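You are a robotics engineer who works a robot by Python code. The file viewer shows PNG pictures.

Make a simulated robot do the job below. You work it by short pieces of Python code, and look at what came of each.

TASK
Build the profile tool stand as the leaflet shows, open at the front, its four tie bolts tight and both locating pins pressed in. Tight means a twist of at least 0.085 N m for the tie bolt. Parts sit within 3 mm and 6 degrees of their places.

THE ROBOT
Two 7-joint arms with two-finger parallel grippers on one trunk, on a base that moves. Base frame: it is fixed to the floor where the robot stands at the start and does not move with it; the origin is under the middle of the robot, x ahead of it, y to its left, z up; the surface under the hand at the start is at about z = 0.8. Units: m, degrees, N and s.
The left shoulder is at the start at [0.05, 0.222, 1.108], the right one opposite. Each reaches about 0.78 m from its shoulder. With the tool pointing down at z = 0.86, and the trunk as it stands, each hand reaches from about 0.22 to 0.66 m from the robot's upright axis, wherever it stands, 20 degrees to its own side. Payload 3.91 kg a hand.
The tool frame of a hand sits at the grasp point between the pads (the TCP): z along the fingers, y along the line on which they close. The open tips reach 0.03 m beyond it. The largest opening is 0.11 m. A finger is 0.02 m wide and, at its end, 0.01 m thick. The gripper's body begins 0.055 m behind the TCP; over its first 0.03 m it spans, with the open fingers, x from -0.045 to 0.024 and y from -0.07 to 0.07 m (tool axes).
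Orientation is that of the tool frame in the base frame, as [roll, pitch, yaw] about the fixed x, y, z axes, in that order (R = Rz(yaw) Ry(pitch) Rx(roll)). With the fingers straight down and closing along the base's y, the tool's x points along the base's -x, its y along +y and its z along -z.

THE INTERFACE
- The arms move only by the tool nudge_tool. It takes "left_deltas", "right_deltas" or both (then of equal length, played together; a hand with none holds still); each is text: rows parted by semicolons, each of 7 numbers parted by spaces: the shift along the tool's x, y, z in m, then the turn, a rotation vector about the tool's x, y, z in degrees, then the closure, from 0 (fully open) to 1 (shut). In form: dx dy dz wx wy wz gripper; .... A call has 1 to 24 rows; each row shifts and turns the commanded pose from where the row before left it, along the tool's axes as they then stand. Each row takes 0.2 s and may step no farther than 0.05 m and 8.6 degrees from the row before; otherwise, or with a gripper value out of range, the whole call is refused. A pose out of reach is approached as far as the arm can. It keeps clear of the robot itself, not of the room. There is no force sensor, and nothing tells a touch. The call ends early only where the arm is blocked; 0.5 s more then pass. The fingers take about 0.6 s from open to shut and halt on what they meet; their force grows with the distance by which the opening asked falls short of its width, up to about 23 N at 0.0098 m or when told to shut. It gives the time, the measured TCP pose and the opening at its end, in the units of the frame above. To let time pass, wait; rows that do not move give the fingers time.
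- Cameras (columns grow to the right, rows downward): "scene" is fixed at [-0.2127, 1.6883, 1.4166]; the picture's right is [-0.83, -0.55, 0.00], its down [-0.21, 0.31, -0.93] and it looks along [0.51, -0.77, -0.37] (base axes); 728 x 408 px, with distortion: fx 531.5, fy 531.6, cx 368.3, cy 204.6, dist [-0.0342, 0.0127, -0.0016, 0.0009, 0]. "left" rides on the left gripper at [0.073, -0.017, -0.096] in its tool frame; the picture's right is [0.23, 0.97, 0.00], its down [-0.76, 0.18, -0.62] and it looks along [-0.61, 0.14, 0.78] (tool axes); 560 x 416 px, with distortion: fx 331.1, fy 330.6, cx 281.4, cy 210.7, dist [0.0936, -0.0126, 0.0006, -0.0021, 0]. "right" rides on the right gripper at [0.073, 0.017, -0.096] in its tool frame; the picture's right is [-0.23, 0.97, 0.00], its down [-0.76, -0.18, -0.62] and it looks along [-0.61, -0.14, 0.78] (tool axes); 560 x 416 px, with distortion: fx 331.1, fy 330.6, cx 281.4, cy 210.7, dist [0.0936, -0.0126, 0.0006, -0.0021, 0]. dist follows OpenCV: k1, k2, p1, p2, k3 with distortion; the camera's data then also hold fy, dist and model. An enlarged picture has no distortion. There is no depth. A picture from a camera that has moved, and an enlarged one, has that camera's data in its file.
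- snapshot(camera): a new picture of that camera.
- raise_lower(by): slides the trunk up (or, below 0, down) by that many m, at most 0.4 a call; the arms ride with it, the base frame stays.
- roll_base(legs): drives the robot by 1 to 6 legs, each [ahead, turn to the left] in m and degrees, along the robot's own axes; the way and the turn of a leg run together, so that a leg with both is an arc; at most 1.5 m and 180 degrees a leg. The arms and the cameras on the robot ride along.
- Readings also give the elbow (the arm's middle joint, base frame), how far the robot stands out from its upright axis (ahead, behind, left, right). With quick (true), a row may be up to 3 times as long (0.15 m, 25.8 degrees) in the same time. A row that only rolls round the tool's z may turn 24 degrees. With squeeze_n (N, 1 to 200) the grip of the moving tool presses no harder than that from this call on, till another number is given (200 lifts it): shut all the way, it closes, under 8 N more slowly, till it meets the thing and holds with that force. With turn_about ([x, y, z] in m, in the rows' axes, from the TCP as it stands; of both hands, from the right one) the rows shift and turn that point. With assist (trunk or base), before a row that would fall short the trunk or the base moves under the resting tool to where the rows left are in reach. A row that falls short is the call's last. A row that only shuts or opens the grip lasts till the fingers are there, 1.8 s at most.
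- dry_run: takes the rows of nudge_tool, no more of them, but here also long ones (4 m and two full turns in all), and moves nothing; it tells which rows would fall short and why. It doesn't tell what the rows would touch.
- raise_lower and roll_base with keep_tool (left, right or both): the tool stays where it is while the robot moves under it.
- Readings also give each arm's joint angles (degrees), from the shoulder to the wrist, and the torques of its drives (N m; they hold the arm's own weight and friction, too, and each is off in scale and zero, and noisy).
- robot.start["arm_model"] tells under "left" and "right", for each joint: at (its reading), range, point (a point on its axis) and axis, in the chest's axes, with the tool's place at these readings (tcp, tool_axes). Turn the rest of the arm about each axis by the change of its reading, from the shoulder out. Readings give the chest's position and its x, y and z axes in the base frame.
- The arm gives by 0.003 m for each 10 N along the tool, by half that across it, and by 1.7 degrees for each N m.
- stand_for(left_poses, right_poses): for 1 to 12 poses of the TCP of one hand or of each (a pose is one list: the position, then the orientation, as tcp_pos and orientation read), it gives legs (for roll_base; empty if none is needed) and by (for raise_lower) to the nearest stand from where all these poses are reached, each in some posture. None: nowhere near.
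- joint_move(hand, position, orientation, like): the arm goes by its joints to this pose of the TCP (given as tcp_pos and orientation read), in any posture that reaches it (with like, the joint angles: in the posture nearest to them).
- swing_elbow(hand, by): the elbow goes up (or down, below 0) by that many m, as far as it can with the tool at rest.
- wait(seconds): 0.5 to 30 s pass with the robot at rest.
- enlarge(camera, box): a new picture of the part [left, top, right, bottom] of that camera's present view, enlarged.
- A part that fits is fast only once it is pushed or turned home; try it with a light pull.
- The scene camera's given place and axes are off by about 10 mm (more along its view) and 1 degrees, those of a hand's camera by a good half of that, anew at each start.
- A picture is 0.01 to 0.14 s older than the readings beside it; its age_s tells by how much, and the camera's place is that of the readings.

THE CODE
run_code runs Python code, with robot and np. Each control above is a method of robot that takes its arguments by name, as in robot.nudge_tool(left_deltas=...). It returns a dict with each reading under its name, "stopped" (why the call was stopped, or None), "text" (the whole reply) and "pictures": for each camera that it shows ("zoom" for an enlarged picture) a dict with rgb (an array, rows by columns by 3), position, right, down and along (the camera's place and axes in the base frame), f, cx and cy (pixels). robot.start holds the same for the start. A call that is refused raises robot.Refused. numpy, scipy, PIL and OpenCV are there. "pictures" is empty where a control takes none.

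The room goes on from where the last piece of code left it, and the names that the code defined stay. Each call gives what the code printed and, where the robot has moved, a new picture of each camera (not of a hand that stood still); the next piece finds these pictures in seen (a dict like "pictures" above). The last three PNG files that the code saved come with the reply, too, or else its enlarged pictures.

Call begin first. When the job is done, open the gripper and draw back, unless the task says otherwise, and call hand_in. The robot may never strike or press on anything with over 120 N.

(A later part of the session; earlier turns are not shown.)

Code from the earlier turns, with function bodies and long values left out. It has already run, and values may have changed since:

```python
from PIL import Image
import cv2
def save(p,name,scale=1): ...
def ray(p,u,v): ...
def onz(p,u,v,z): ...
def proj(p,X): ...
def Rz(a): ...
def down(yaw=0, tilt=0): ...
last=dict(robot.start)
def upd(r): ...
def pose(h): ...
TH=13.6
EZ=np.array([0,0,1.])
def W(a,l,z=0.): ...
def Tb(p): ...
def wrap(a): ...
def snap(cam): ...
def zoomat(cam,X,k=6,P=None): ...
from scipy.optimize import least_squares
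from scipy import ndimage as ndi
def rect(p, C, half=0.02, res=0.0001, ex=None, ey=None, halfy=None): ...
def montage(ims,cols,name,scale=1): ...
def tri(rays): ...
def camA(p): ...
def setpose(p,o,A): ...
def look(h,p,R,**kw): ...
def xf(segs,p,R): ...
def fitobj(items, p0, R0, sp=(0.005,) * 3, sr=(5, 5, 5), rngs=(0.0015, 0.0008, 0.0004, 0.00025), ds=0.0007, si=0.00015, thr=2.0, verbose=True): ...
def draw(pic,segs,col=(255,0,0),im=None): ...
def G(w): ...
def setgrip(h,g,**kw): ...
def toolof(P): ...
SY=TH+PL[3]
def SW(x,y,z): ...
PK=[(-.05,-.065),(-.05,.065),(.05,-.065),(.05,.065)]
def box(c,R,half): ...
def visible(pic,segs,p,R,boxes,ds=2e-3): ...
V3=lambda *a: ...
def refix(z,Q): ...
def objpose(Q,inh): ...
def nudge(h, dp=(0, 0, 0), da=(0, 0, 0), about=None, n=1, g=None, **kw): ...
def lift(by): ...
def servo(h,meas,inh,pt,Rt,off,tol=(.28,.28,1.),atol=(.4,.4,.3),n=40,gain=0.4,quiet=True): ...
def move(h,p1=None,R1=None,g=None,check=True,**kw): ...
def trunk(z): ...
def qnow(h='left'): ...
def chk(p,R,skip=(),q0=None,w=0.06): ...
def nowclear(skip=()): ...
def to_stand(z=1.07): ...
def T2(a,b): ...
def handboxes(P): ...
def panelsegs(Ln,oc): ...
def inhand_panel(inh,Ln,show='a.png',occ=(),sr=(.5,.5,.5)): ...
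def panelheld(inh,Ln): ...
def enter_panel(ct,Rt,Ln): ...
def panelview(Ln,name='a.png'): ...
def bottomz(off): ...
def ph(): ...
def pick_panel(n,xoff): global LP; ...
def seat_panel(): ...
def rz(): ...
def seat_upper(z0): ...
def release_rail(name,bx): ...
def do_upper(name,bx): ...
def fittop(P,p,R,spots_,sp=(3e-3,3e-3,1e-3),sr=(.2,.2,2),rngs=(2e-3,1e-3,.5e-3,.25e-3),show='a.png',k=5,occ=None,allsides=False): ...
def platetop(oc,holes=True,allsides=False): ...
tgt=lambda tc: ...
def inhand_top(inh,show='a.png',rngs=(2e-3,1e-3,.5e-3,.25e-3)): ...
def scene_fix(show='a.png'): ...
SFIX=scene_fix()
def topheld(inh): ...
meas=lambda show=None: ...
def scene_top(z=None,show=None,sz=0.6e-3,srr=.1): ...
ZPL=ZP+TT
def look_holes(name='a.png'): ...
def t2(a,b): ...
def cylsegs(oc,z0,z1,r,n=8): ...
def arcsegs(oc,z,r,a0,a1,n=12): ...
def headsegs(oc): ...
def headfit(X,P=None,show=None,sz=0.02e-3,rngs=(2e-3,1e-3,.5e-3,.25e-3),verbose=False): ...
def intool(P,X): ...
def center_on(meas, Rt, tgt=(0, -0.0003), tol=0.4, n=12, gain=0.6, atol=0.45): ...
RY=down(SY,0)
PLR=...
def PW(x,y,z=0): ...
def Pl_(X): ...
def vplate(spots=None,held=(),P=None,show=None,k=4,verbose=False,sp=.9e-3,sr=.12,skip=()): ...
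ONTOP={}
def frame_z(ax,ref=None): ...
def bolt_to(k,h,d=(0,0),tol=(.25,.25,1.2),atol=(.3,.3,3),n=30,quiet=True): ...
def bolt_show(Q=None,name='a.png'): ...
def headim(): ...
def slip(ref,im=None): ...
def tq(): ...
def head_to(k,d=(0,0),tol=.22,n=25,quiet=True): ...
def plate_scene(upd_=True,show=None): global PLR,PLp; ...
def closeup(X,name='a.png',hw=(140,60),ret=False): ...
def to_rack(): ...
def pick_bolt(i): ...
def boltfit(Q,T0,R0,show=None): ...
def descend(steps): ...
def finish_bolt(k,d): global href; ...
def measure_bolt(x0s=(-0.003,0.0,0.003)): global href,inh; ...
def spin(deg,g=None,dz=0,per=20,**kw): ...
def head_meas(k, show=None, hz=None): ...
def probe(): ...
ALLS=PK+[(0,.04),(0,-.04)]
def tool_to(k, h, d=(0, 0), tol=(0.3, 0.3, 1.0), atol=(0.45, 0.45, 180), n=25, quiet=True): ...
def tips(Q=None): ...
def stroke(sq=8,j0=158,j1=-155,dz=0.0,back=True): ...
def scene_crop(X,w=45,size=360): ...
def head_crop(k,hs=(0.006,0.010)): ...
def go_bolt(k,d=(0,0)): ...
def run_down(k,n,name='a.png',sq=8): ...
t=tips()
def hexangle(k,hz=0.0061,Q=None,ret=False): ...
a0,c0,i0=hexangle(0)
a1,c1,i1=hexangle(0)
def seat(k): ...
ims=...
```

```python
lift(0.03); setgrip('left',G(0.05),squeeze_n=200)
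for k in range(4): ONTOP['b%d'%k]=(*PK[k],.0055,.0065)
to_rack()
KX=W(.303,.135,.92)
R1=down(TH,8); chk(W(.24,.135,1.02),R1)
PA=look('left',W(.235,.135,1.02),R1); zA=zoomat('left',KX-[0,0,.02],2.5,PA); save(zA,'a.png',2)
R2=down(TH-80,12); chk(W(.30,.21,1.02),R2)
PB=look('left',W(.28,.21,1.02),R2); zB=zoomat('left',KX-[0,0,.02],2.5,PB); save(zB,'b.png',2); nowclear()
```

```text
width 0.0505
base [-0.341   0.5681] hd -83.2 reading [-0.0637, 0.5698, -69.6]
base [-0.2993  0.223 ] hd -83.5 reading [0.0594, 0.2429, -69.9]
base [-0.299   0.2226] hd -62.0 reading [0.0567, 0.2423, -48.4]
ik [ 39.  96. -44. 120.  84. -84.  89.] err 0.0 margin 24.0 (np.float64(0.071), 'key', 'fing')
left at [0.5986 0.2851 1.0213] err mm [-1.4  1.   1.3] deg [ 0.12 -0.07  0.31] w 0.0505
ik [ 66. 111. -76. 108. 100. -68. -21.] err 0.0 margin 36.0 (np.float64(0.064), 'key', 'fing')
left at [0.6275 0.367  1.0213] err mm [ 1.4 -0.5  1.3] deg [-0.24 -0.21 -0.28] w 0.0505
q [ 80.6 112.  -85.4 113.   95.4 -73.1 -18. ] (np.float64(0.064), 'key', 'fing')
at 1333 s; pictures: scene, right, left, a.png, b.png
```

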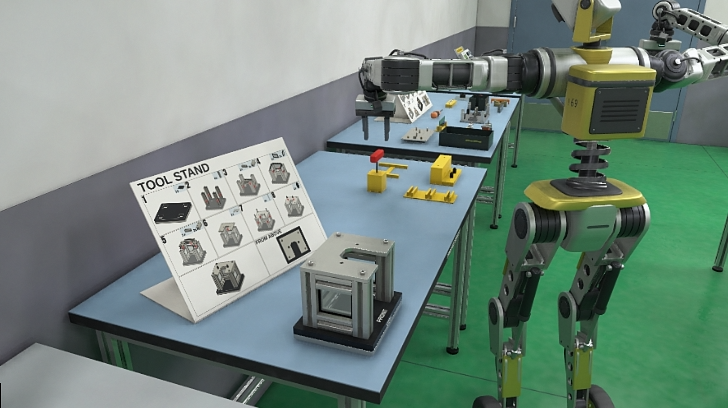

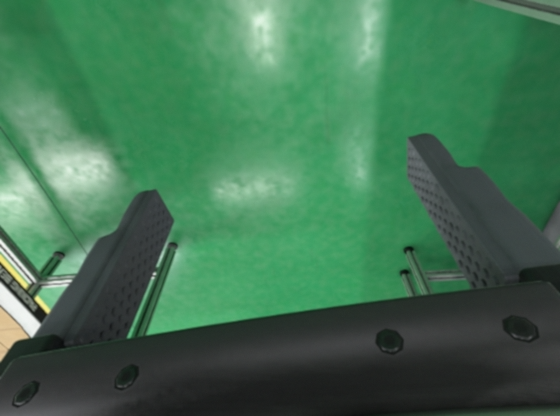

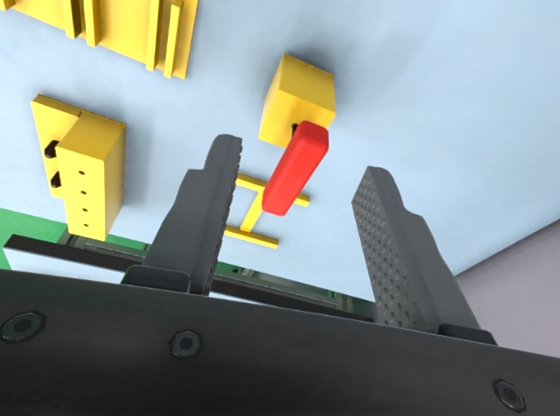

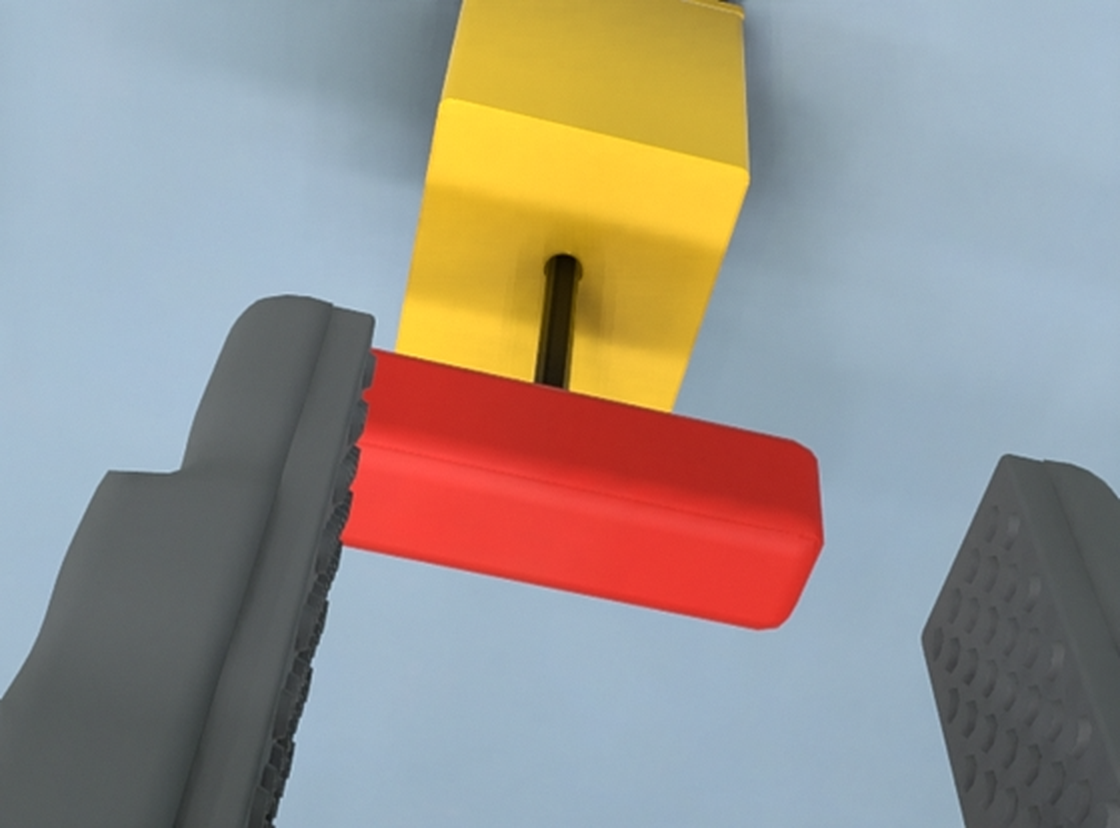

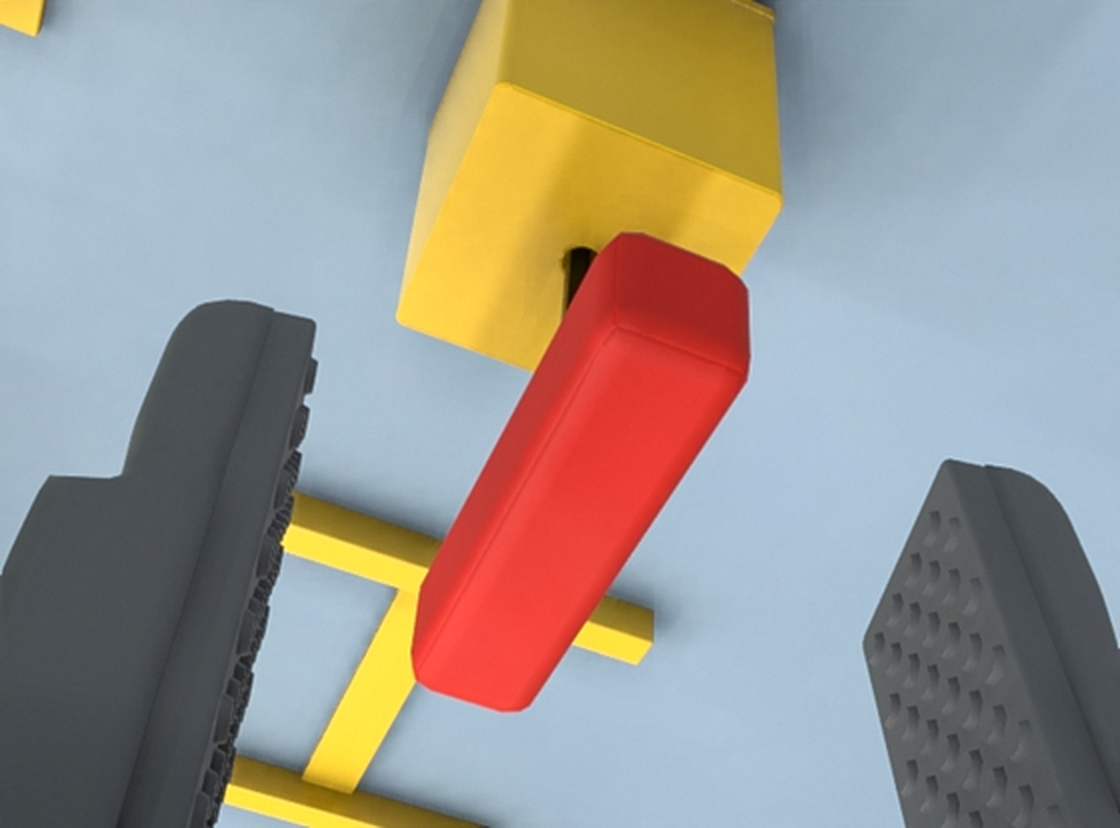

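```python
RTB=Rz(TH)
def t2(a,b): return tri([ray(zA,(a[0]-.5)/2,(a[1]-.5)/2),ray(zB,(b[0]-.5)/2,(b[1]-.5)/2)])
for a,b in [((750,174),(502,81)),((443,96),(396,322))]:
    X,e=t2(a,b); print(Tb(X).round(4),e.round(2))
for z_,pts in ((zA,[(750,174),(443,96),(563,269)]),(zB,[(502,81),(784,199),(396,322),(583,262)])):
    print([Tb(onz(z_,(u-.5)/2,(v-.5)/2,0.861)).round(4) for u,v in pts])
from scipy.spatial import ConvexHull
def redcontour(pic):
    im=pic['rgb'].astype(np.float32); red=(im[...,0]>1.7*im[...,1])&(im[...,0]>60)&(im[...,0]>1.6*im[...,2])
    red=cv2.morphologyEx(red.astype(np.uint8),cv2.MORPH_OPEN,np.ones((3,3),np.uint8))
    cs,_=cv2.findContours(red,cv2.RETR_EXTERNAL,cv2.CHAIN_APPROX_NONE); c=max(cs,key=len)[:,0,:].astype(float); return c
sph=np.array([[np.cos(a)*np.cos(b),np.sin(a)*np.cos(b),np.sin(b)] for a in np.linspace(0,np.pi/2,6) for b in np.linspace(0,np.pi/2,6)])
def rbox(h,r): return np.concatenate([(np.array(h)-r+r*sph)*s for s in [(i,j,k) for i in(-1,1) for j in(-1,1) for k in(-1,1)]])
def hulld(pic,X,c):
    uv=proj(pic,X); eq=ConvexHull(uv).equations; return (c@eq[:,:2].T+eq[:,2]).max(1)+0.5
cs=[redcontour(z)[::3] for z in (zA,zB)]
def f(x):
    X=rbox(x[4:7],x[7])@(Rz(TH+x[3])).T+W(*x[:3]); return np.concatenate([hulld(z,X,c) for z,c in zip((zA,zB),cs)])
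r=least_squares(f,[.303,.135,.92,0,.01,.04,.01,.003],loss='cauchy',f_scale=1.0,x_scale=[1e-3]*3+[1]+[1e-3]*4); print(r.x.round(4),np.median(np.abs(r.fun)))
```

```text
[0.2803 0.1588 0.8595] [0.16 0.16]
[0.2799 0.1089 0.8599] [0.56 0.56]
[array([0.2794, 0.1585, 0.861 ]), array([0.2787, 0.1091, 0.861 ]), array([0.3037, 0.1338, 0.861 ])]
[array([0.2802, 0.1595, 0.861 ]), array([0.3292, 0.159 , 0.861 ]), array([0.2802, 0.1093, 0.861 ]), array([0.3048, 0.1345, 0.861 ])]
[0.3048 0.1334 0.9161 0.1002 0.0108 0.0402 0.0121 0.005 ] 0.36047238743705634
at 1333 s; pictures: none, as the robot has not moved
```

```python
KH=np.array([.0108,.0402,.0121]); KR=.005; KC=W(.3048,.1336,.9161); KB=W(.3046,.134,.860); Rk=down(TH-90,0)
def handlefit(P=None,C=None):
    P=snap('left') if P is None else P; C=KC if C is None else C; z=zoomat('left',C,2,P); c=redcontour(z)[::3]
    def f(x):
        X=rbox(KH,KR)@(Rz(TH+x[3])).T+C+x[:3]; return np.r_[hulld(z,X,c),x[2]/0.2e-3]
    r=least_squares(f,[0,0,0,0],loss='cauchy',f_scale=1.0,x_scale=[1e-3]*3+[1]); return C+r.x[:3],r.x[3],P
setgrip('left',G(0.042))
move('left',KC+[0,0,0.075],Rk)
upd(robot.raise_lower(by=-0.04,keep_tool='left'))
for j in range(8):
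    X,yaw,P=handlefit(); e=intool(P,X); print((e*1000).round(2),round(yaw,2),Tb(X).round(4))
    e=e[:2]-[0,-.0001]
    if np.abs(e).max()<.0005: break
    nudge('left',Rk@V3(*(np.sign(e)*np.maximum(np.abs(e)*.5,np.abs(e)-.0005)),0))
lift(-0.035); X,yaw,P=handlefit(); print((intool(P,X)*1000).round(2),round(yaw,2),Tb(X).round(4))
lift(-(intool(P,X)[2]-0.014)); X,yaw,P=handlefit(); print((intool(P,X)*1000).round(2),round(yaw,2),Tb(X).round(4),qnow(),last['chest position'])
```

```text
width 0.0418
left at [0.6684 0.299  0.987 ] err mm [ 0.2 -0.1 -4.1] deg [0.2  0.46 0.3 ] w 0.0418
[ 0.48 -2.5  71.73] 0.16 [0.3037 0.1348 0.9169]
[ 1.11 -0.59 71.64] 0.13 [0.3047 0.1343 0.9162]
[ 0.32 -0.24 71.68] 0.09 [0.3049 0.1347 0.9172]
[ 0.11 -0.17 37.46] 0.05 [0.3048 0.1344 0.9164]
[ 0.47 -0.3  13.16] 0.16 [0.3033 0.1354 0.9168] [ 76.9  89.1 -77.7  98.3  89.9 -89.4 -18.5] [0.0588, 0.2434, 1.1242]
at 1338 s; pictures: scene, right, left, 4953_zoom.png, 4956_zoom.png, 4959_zoom.png
```

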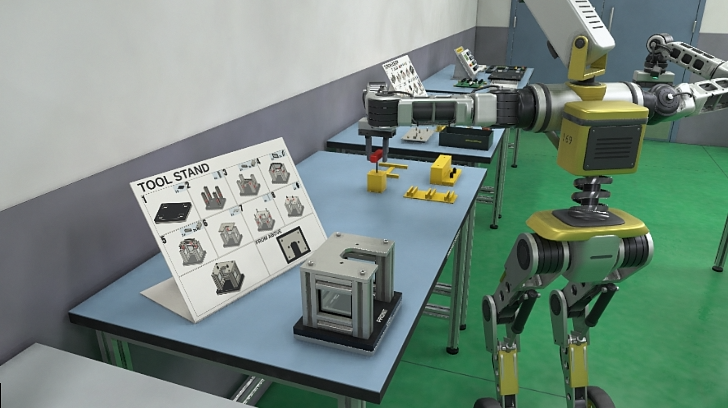

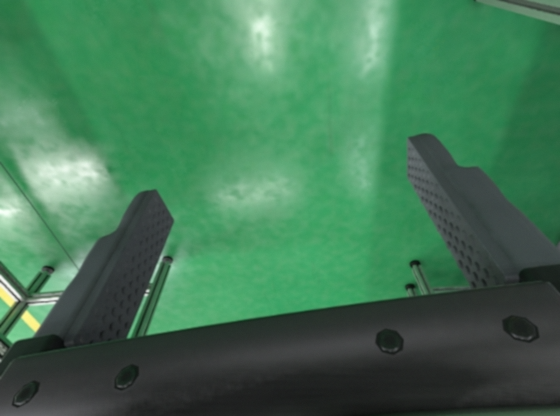

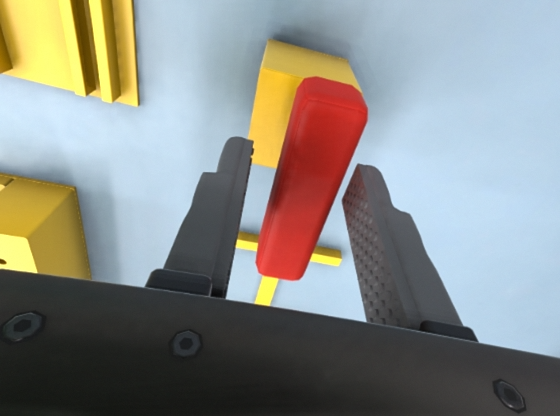

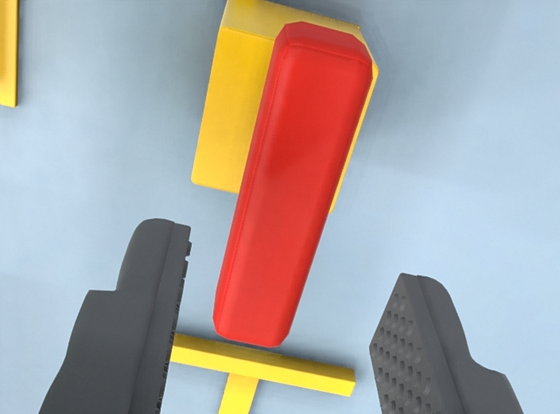

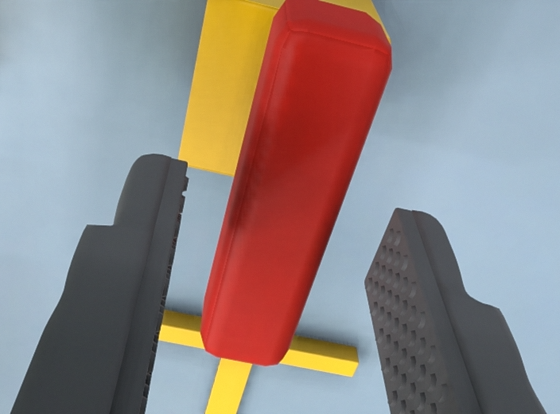

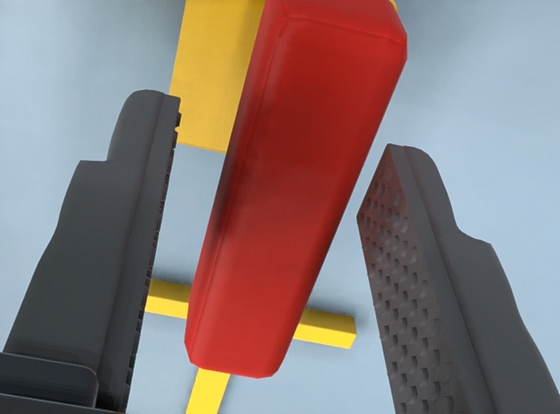

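```python
setgrip('left',G(0.027)); setgrip('left',1.0,squeeze_n=200)
def blocksegs(oc):
    h=.025; S_=[]
    cs=[V3(-h,-h,0),V3(h,-h,0),V3(h,h,0),V3(-h,h,0)]
    for i in range(4):
        a,b=cs[i],cs[(i+1)%4]; d=(b-a)/np.linalg.norm(b-a); S_.append((a+d*.002,b-d*.002))
    return S_
def keyboxes(P):
    tp,tR=toolof(P); return handboxes(P)+[box(tp+tR@[0,0,.014],tR,[.0415,.012,.0135])]
def blockfit(p0=None,show=None,P=None):
    P=snap('left') if P is None else P; p0=KB if p0 is None else p0; z=zoomat('left',p0,4,P)
    sg=visible(z,blocksegs(None),p0,RTB,keyboxes(P),1e-3)
    p,R=fitobj([(z,sg)],p0,RTB,sp=(2e-3,2e-3,.6e-3),sr=(.05,.05,.4),rngs=(2e-3,1e-3,.5e-3),ds=0.9e-3,verbose=False)
    if show: Image.fromarray(draw(z,xf(sg,p,R))).save(show)
    return p,R,P
p,R,P=blockfit(show='a.png'); KEYREF=[(0,intool(P,p),pose('left'),last['chest position'][2])]; print(intool(P,p)*1000,Tb(p))
for d in (0.02,0.02,0.02,0.02):
    lift(d); p,R,P=blockfit(show='b.png'); print((intool(P,p)*1000).round(2),Tb(p).round(4),last['left_width']); KEYREF.append((d,intool(P,p),pose('left'),last['chest position'][2]))
z=zoomat('scene',KB+[0,0,.06],6); save(z,'c.png',1.5)
```

```text
width 0.0265
width 0.0217
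[-1.1653 -0.1756 69.9225] [0.3032 0.134  0.86  ]
[-0.37 -0.02 88.93] [0.3041 0.134  0.86  ] 0.0217
[  0.68   0.28 107.41] [0.3035 0.1357 0.8616] 0.0217
[  0.76   0.22 127.1 ] [0.3035 0.1348 0.8603] 0.0217
[  0.57   0.15 147.64] [0.3042 0.1346 0.8614] 0.0217
at 1343 s; pictures: scene, right, left, a.png, b.png, c.png
```

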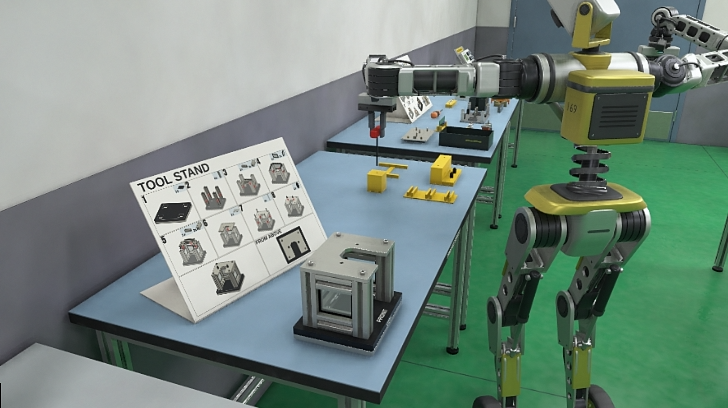

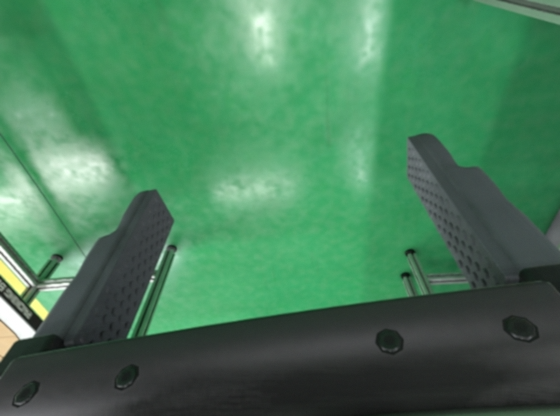

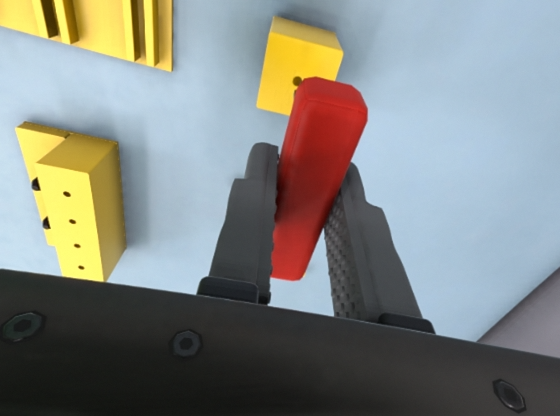

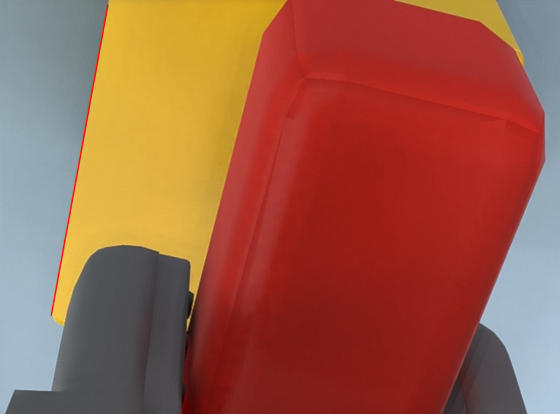

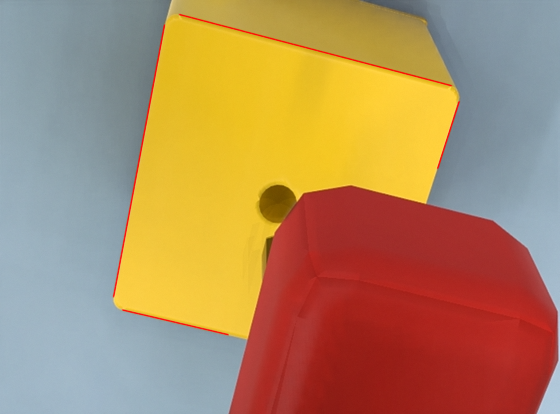

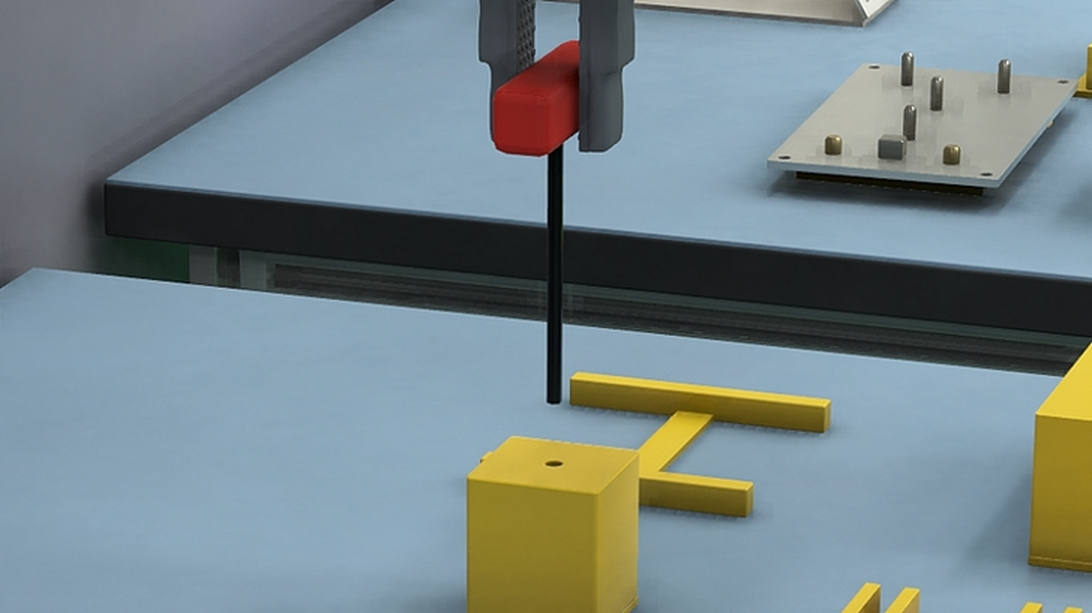

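```python
trunk(1.235)
p,R=pose('left'); move('left',p*[1,1,0]+[0,0,1.13],verbose=False)
to_stand(1.13); print(qnow(),last['left_elbow'],last['chest position'],last['left_width'])
move('left',SW(-0.02,0.0,ZPL+0.145),RY)
HELDK=[(V3(0,0,.014),np.eye(3),[.0415,.0125,.0135]),(V3(0,0,.075),np.eye(3),[.004,.004,.051])]
plate_scene()
Q=vplate(spots=ALLS,held=HELDK,show='a.png',verbose=True); tp,tR=toolof(Q); T=tp+tR@[0,0,0.1235]; print(Pl_(T)*1000)
closeup(T,'b.png',hw=(70,45))
```

```text
base [-0.3007  0.2229] hd -83.8 reading [0.0588, 0.2419, -70.2]
base [-0.339   0.5676] hd -83.6 reading [-0.0623, 0.5708, -70.0]
base [-0.3391  0.5681] hd -0.3 reading [-0.0596, 0.5752, 13.3]
[  89.2   55.5  -74.1  107.3   94.3 -104.9   51.9] [0.0621, 1.0688, 1.2464] [-0.0598, 0.57, 1.2421] 0.0217
left at [0.295  0.9462 1.0986] err mm [0.5 1.2 2.4] deg [-0.05  0.19 -0.35] w 0.0217
fit: n 1157 / 1171 med|e| mm 0.045 in0.1: 0.80 moved [ 0.01 -0.06  0.01] [ 0.01  0.01 -0.01]
plate [ 0.05 -0.05  0.18] [-0.02 -0.04 -0.03]
fit: n 350 / 351 med|e| mm 0.016 in0.1: 0.94 moved [ 0.29 -0.47 -1.22] [-0.02  0.01 -0.06]
[-19.7098   2.0548  23.7529]
at 1357 s; pictures: scene, right, left, a.png, b.png
```

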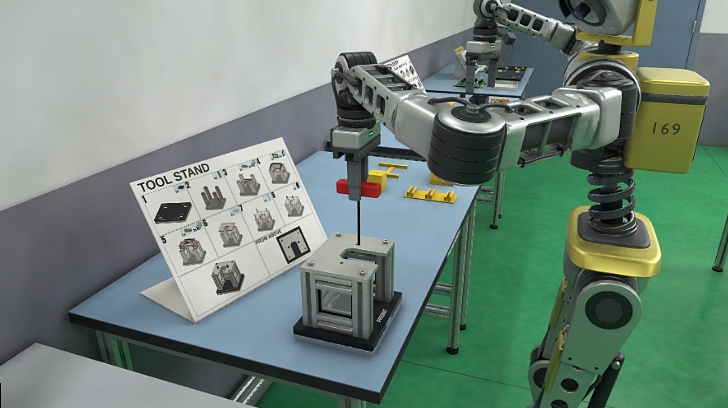

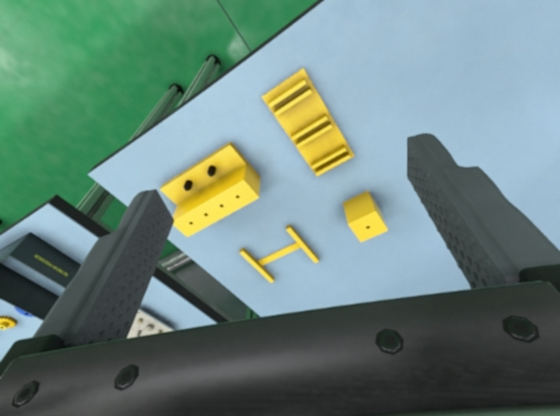

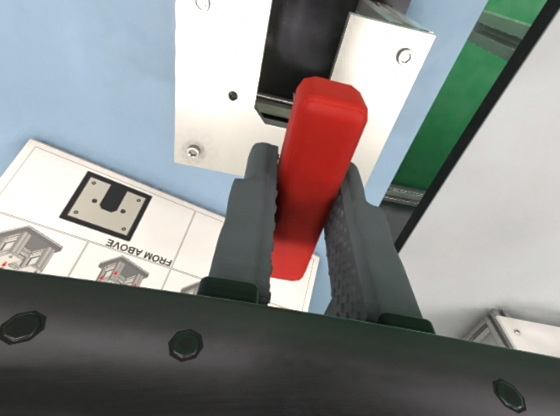

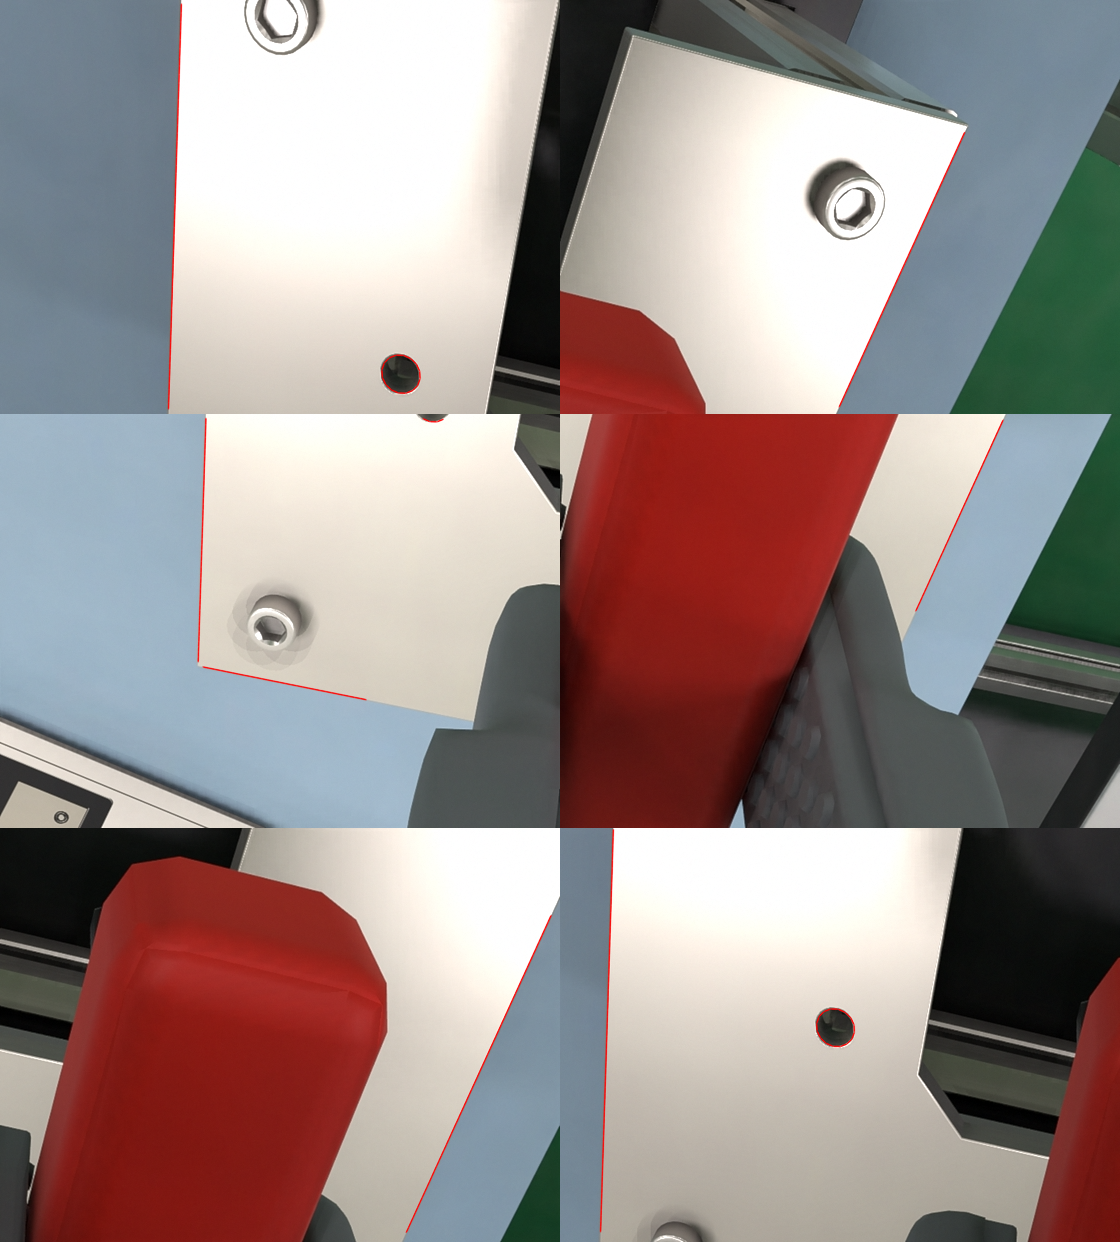

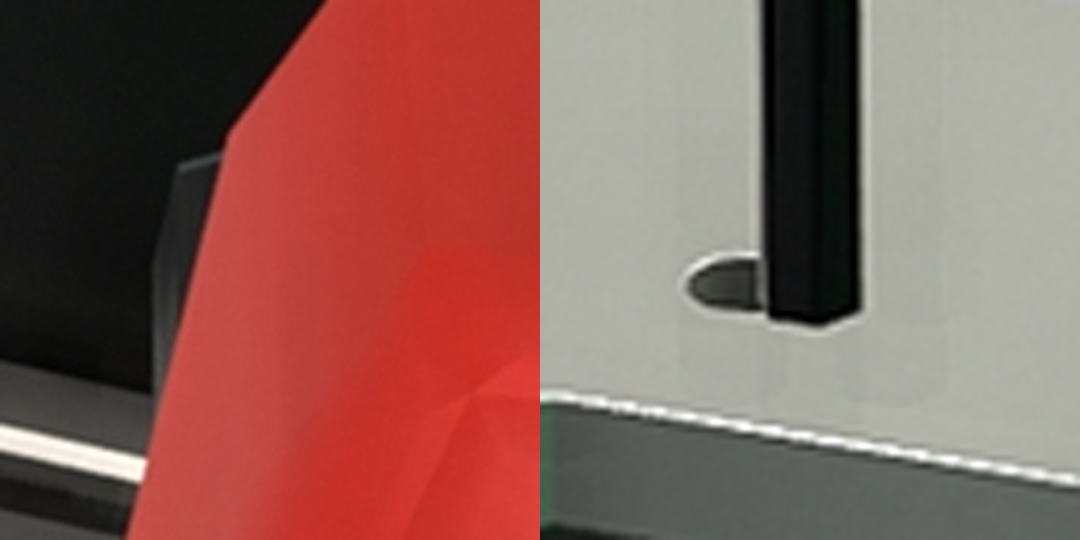

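```python
def intoolpic(z,Q):
    tp,tR=toolof(Q); return setpose(z,tR.T@(z['position']-tp),tR.T@camA(z))
def hexsegs(oc,rc=0.00289,z1=0.07):
    C=np.array([[rc*np.cos(a),rc*np.sin(a),0] for a in np.radians(np.arange(6)*60)]); d=V3(oc[0],oc[1],0); d/=np.linalg.norm(d); s=np.cross(EZ,d); S_=[]
    for i in ((C@s).argmax(),(C@s).argmin()): S_.append((C[i]+[0,0,.001],C[i]+[0,0,z1]))
    for i in range(6):
        a,b=C[i],C[(i+1)%6]
        if ((a+b)/2)@d>0.0008: S_+=[(a,b)]*3
    return S_
RKEY=np.diag([1.,-1,-1])
KV=[]
for yaw in (0,60,-60,-100):
    move('left',SW(-0.005,0.0,ZPL+0.145),down(SY+yaw,0),verbose=False,astep=8)
    Q=vplate(spots=ALLS,held=HELDK,verbose=True); tp,tR=toolof(Q); T=tp+tR@[0,0,0.10]
    Ps=refix(snap('scene'),SFIX); z=refix(zoomat('scene',T,6,Ps),SFIX); KV.append(intoolpic(z,Q))
p0=V3(0,0,.126)
items=[(z,hexsegs(RKEY.T@(z['position']-p0))) for z in KV]
p,R=fitobj(items,p0,RKEY,sp=(2e-3,)*3,sr=(1,1,.01),rngs=(1.6e-3,1e-3,.6e-3),ds=0.8e-3)
print(p*1000,(p+R[:,2]*.112)*1000)
ims=[]
for z,sg in items:
    im=draw(z,xf(sg,p,R)); u,v=proj(z,p)[0].astype(int); ims.append(cv2.resize(im[v-110:v+20,u-40:u+40],None,fx=4,fy=4,interpolation=cv2.INTER_CUBIC))
    p1,R1=fitobj([(z,sg)],p,R,sp=(1e-3,)*3,sr=(.01,.01,.01),rngs=(1e-3,.6e-3),ds=0.8e-3)
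montage(ims,4,'a.png'); inhK=(p,R)
```

```text
fit: n 284 / 285 med|e| mm 0.009 in0.1: 0.96 moved [ 0.36 -0.25 -0.77] [ 0.   -0.05 -0.01]
fit: n 210 / 211 med|e| mm 0.035 in0.1: 0.86 moved [ 1.28  0.18 -1.4 ] [ 0.04  0.09 -0.06]
fit: n 252 / 256 med|e| mm 0.017 in0.1: 0.86 moved [-0.71 -0.11 -1.13] [-0.11  0.03 -0.04]
fit: n 151 / 153 med|e| mm 0.022 in0.1: 0.93 moved [-0.64  0.21 -1.75] [ 0.01  0.04 -0.01]
fit: n 769 / 769 med|e| mm 0.145 in0.1: 0.28 moved [ 0.2   0.07 -0.96] [0.02 0.05 0.  ]
[  0.1977   0.0724 125.0442] [ 0.095   0.1112 13.0443]
fit: n 190 / 190 med|e| mm 0.137 in0.1: 0.39 moved [-0.45 -0.6   0.46] [-0. -0.  0.]
fit: n 190 / 190 med|e| mm 0.109 in0.1: 0.42 moved [ 0.5 -0.7  0.3] [ 0. -0.  0.]
fit: n 190 / 190 med|e| mm 0.123 in0.1: 0.41 moved [-0.81 -0.06  0.46] [-0. -0.  0.]
fit: n 199 / 199 med|e| mm 0.132 in0.1: 0.35 moved [-0.93  0.56  0.53] [ 0. -0.  0.]
at 1364 s; pictures: scene, left, a.png
```

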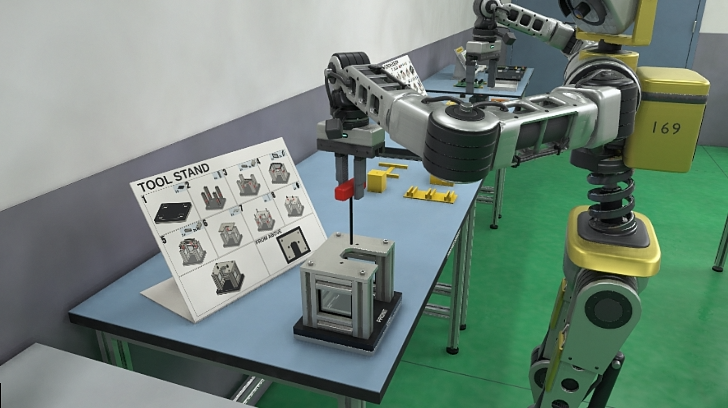

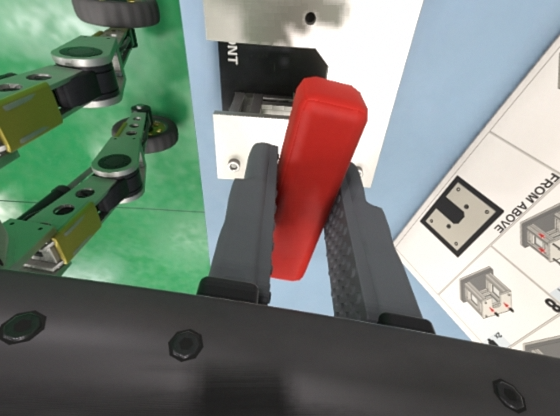

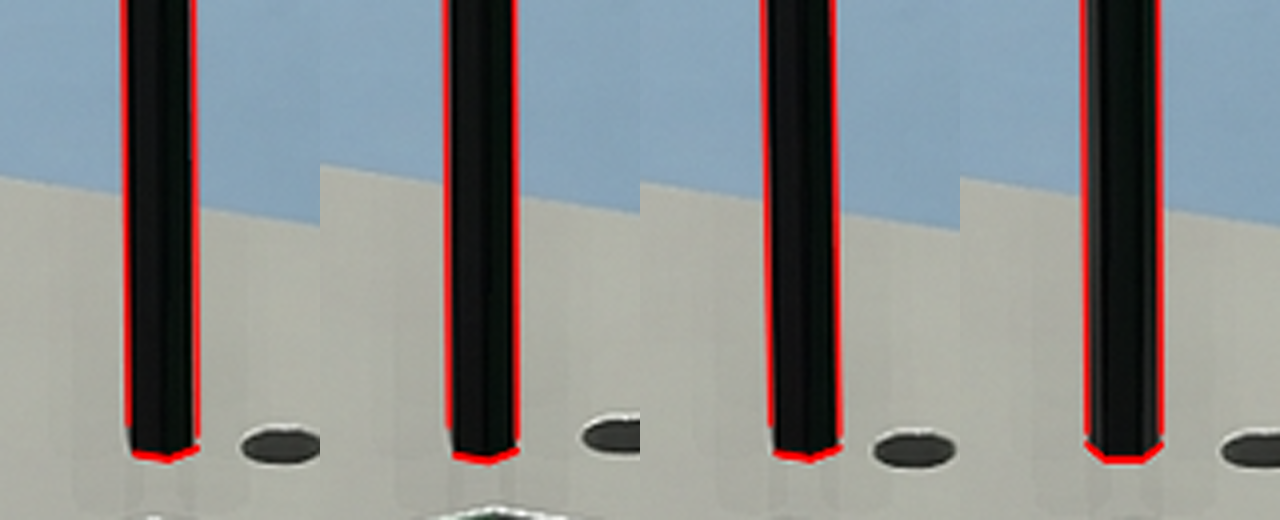

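```python
def hexfit(k,Q,hz=0.0061):
    X=PW(*PK[k],hz); z=refix(zoomat('left',X,6,Q),Q); res=4e-5
    im,f=rect(z,X,0.007,res,-PLR[:,1],-PLR[:,0]); n=im.shape[0]//2
    g=cv2.GaussianBlur(np.log(im.astype(np.float32).mean(2)+10),(0,0),2); gy,gx=np.gradient(g)
    oc=Pl_(Q['position'])-Pl_(X); ph=np.degrees(np.arctan2(oc[1],oc[0]))
    def uv(x,y): return n-y/res,n-x/res
    return im,uv,ph
ims=[];HX={}
for k in range(4):
    move('left',PW(PK[k][0]+0.028,PK[k][1]+0.055*(1 if k in(0,2) else -1)+(0 if k in (0,2) else 0.0),0.145),RY,verbose=False)
    Q=vplate(spots=ALLS,held=HELDK,verbose=True); im,uv,ph=hexfit(k,Q); HX[k]=(im,Q); print(k,ph,(Pl_(Q['position'])-V3(*PK[k],0))*1000)
    ims.append((255*(im/255.)**1.5).astype(np.uint8))
montage(ims,2,'a.png',1.5)
```

```text
fit: n 424 / 428 med|e| mm 0.020 in0.1: 0.96 moved [ 0.71  0.88 -1.53] [0.15 0.04 0.04]
0 140.27901706672822 [-42.743   35.5124 235.7944]
fit: n 343 / 348 med|e| mm 0.014 in0.1: 0.93 moved [ 1.74 -0.66  0.34] [-0.01 -0.07 -0.01]
1 -118.95838741402882 [-42.3116 -76.4631 237.8288]
fit: n 137 / 140 med|e| mm 0.004 in0.1: 1.00 moved [-1.27 -0.22 -1.33] [-0.03  0.02  0.06]
2 142.78201184942117 [-42.0362  31.9281 239.3992]
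fit: n 113 / 114 med|e| mm 0.004 in0.1: 1.00 moved [-0.58 -0.52 -1.19] [-0.01  0.02 -0.  ]
3 -118.0527192889056 [-40.8924 -76.737  236.1821]
at 1370 s; pictures: scene, left, a.png
```

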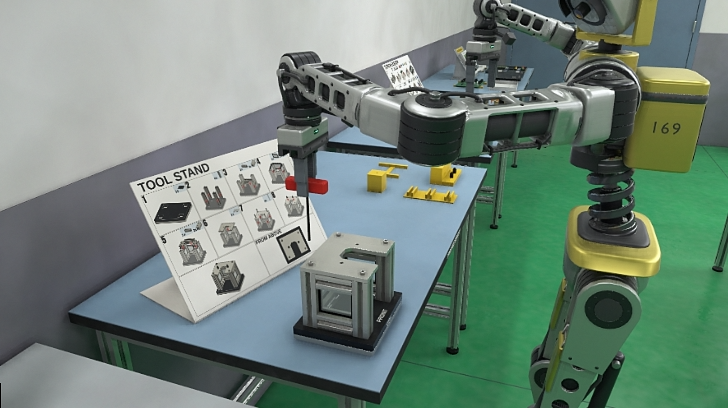

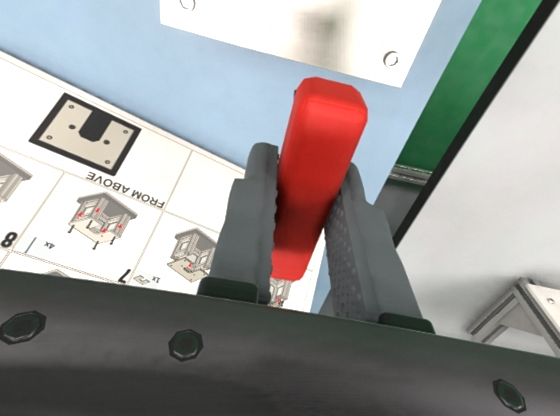

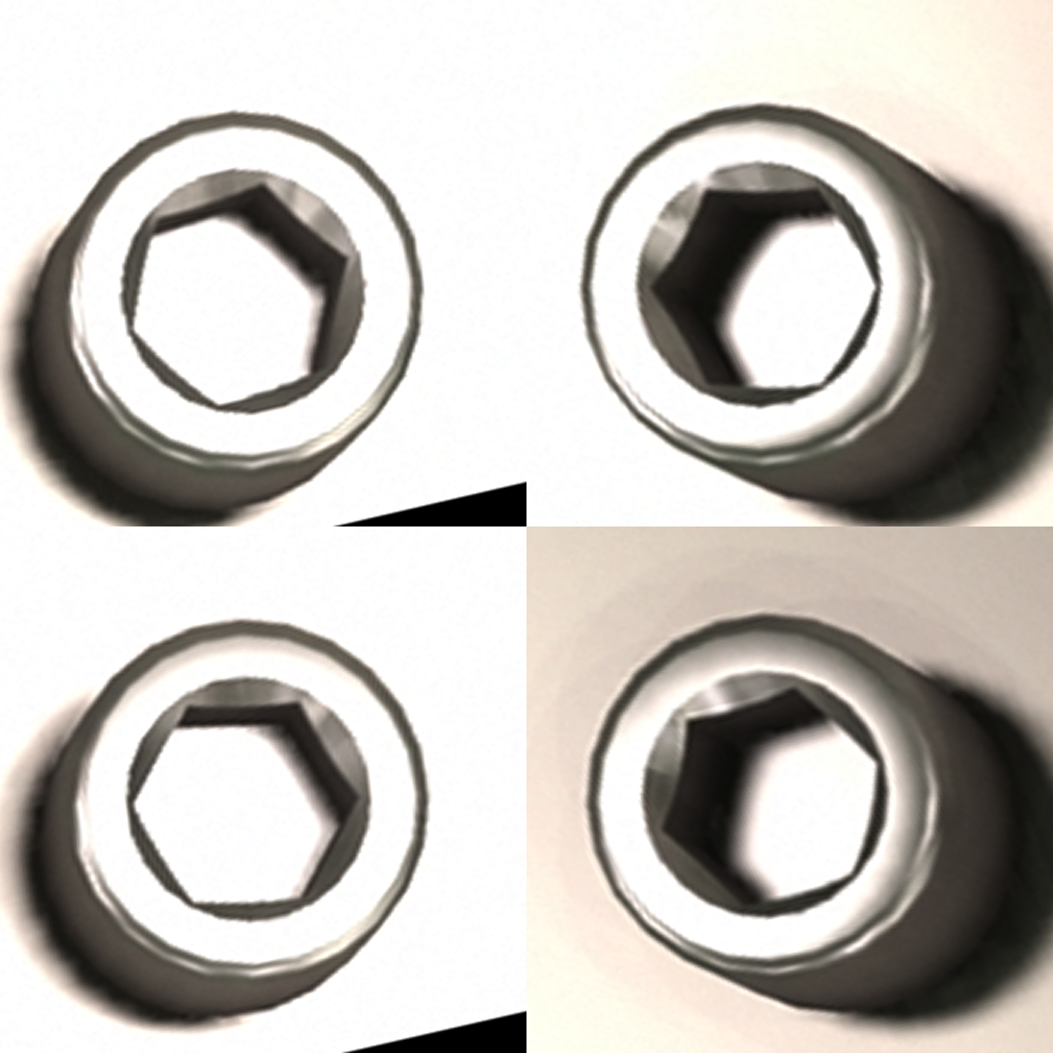

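```python
SOCK={0:((-0.7,0.5),49.),1:((-0.55,0.75),29.5),2:((-0.3,0.4),31.),3:((-0.15,0.65),47.9)}
PYAW=np.degrees(np.arctan2(PLR[1,0],PLR[0,0]))
def keyR(yaw): return down(PYAW+yaw,0)@inhK[1]
def key_pose(Q=None):
    Q=vplate(spots=ALLS,held=HELDK) if Q is None else Q; p,R=objpose(Q,inhK); M=PLR.T@R
    return Pl_(p)*1000,np.degrees(np.arctan2(-M[1,0],-M[0,0])),np.degrees(M[:2,2])
def key_to(k,yaw,h,dd=(0,0),tol=(.22,.22,.7),atol=(.5,.5,1.0),n=40,quiet=True):
    d=np.array(SOCK[k][0])+dd; pt=PW(PK[k][0]+d[0]/1000,PK[k][1]+d[1]/1000,h)
    return servo('left',lambda: vplate(spots=ALLS,held=HELDK),inhK,pt,keyR(yaw),np.zeros(3),tol=tol,atol=atol,n=n,quiet=quiet)
def t7(n=4):
    v=[last['left_joint torques'][6]]
    for i in range(n-1): upd(robot.wait(seconds=0.5)); v.append(last['left_joint torques'][6])
    return np.array(v)
k=0; yaw=SOCK[k][1]-60
move('left',PW(*PK[k],0.145),down(PYAW+yaw+20,0))
for i in range(4): spin(5); print(t7(5))
print(key_pose(),qnow())
```

```text
left at [0.2812 0.8752 1.0962] err mm [ 0.3  0.5 -0.2] deg [ 0.39 -0.16 -0.23] w 0.0217
[ 0.01  0.01  0.02 -0.01  0.  ]
[ 0.05  0.    0.   -0.01 -0.01]
[-0.04  0.02 -0.01  0.    0.  ]
[-0.02  0.01 -0.01 -0.01 -0.02]
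(array([-49.8904, -64.228 ,  20.5772]), np.float64(-11.303054627062052), array([-0.0612, -0.2171])) [  84.8   53.5  -74.8  113.5   91.3 -101.5   48.8]
at 1382 s; pictures: scene, left, 5104_zoom.png, 5105_zoom.png, 5106_zoom.png
```

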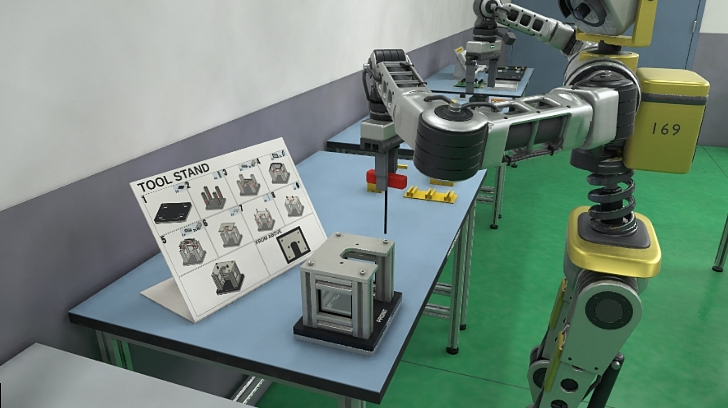

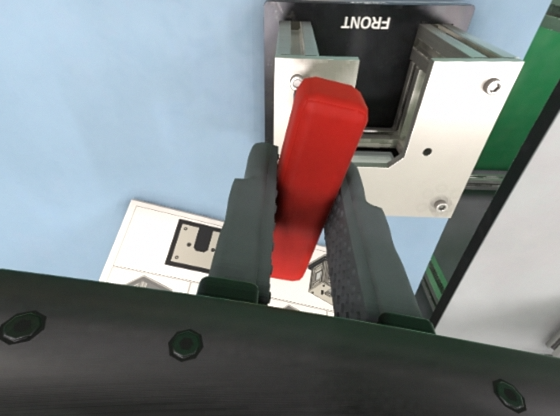

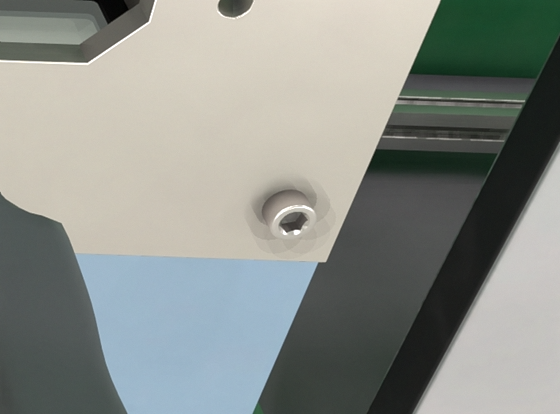

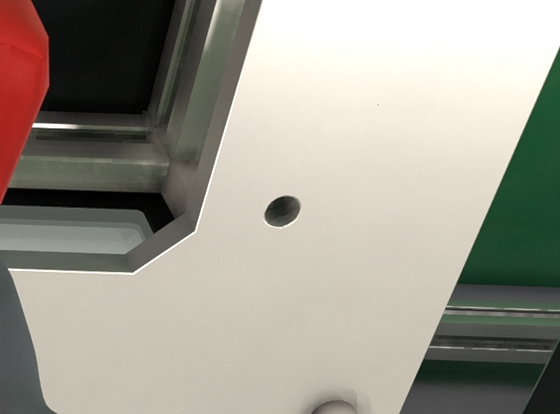

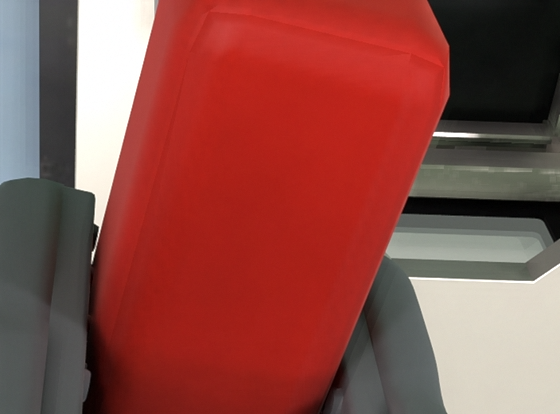

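```python
def key_show(k,name='a.png',ret=False):
    X=PW(PK[k][0]+SOCK[k][0][0]/1000,PK[k][1]+SOCK[k][0][1]/1000,0.0061)
    Q=vplate(spots=ALLS,held=HELDK); print('key',*[np.round(v,2) for v in key_pose(Q)],'socket',(Pl_(X)*1000).round(2))
    z=refix(zoomat('left',X,6,Q),Q); u,v=proj(z,X)[0]; s=3.5; M=np.array([[s,0,270-s*u],[0,s,270-s*v]])
    a=cv2.warpAffine(z['rgb'].astype(np.uint8),M,(540,540),flags=cv2.INTER_CUBIC)
    b,_,_=scene_crop(X,35,540)
    if ret: return [a,b]
    montage([a,b],2,name)
lift(-0.010); okk,Q=key_to(0,yaw,0.008); key_show(0)
```

```text
servo ok 5 [ 0.   -0.15 -0.25] [ 0.25 -0.19 -0.27]
key [-50.7  -64.65   7.75] -11.27 [-0.09 -0.25] socket [-50.7 -64.5   6.1]
at 1385 s; pictures: scene, right, left, a.png
```

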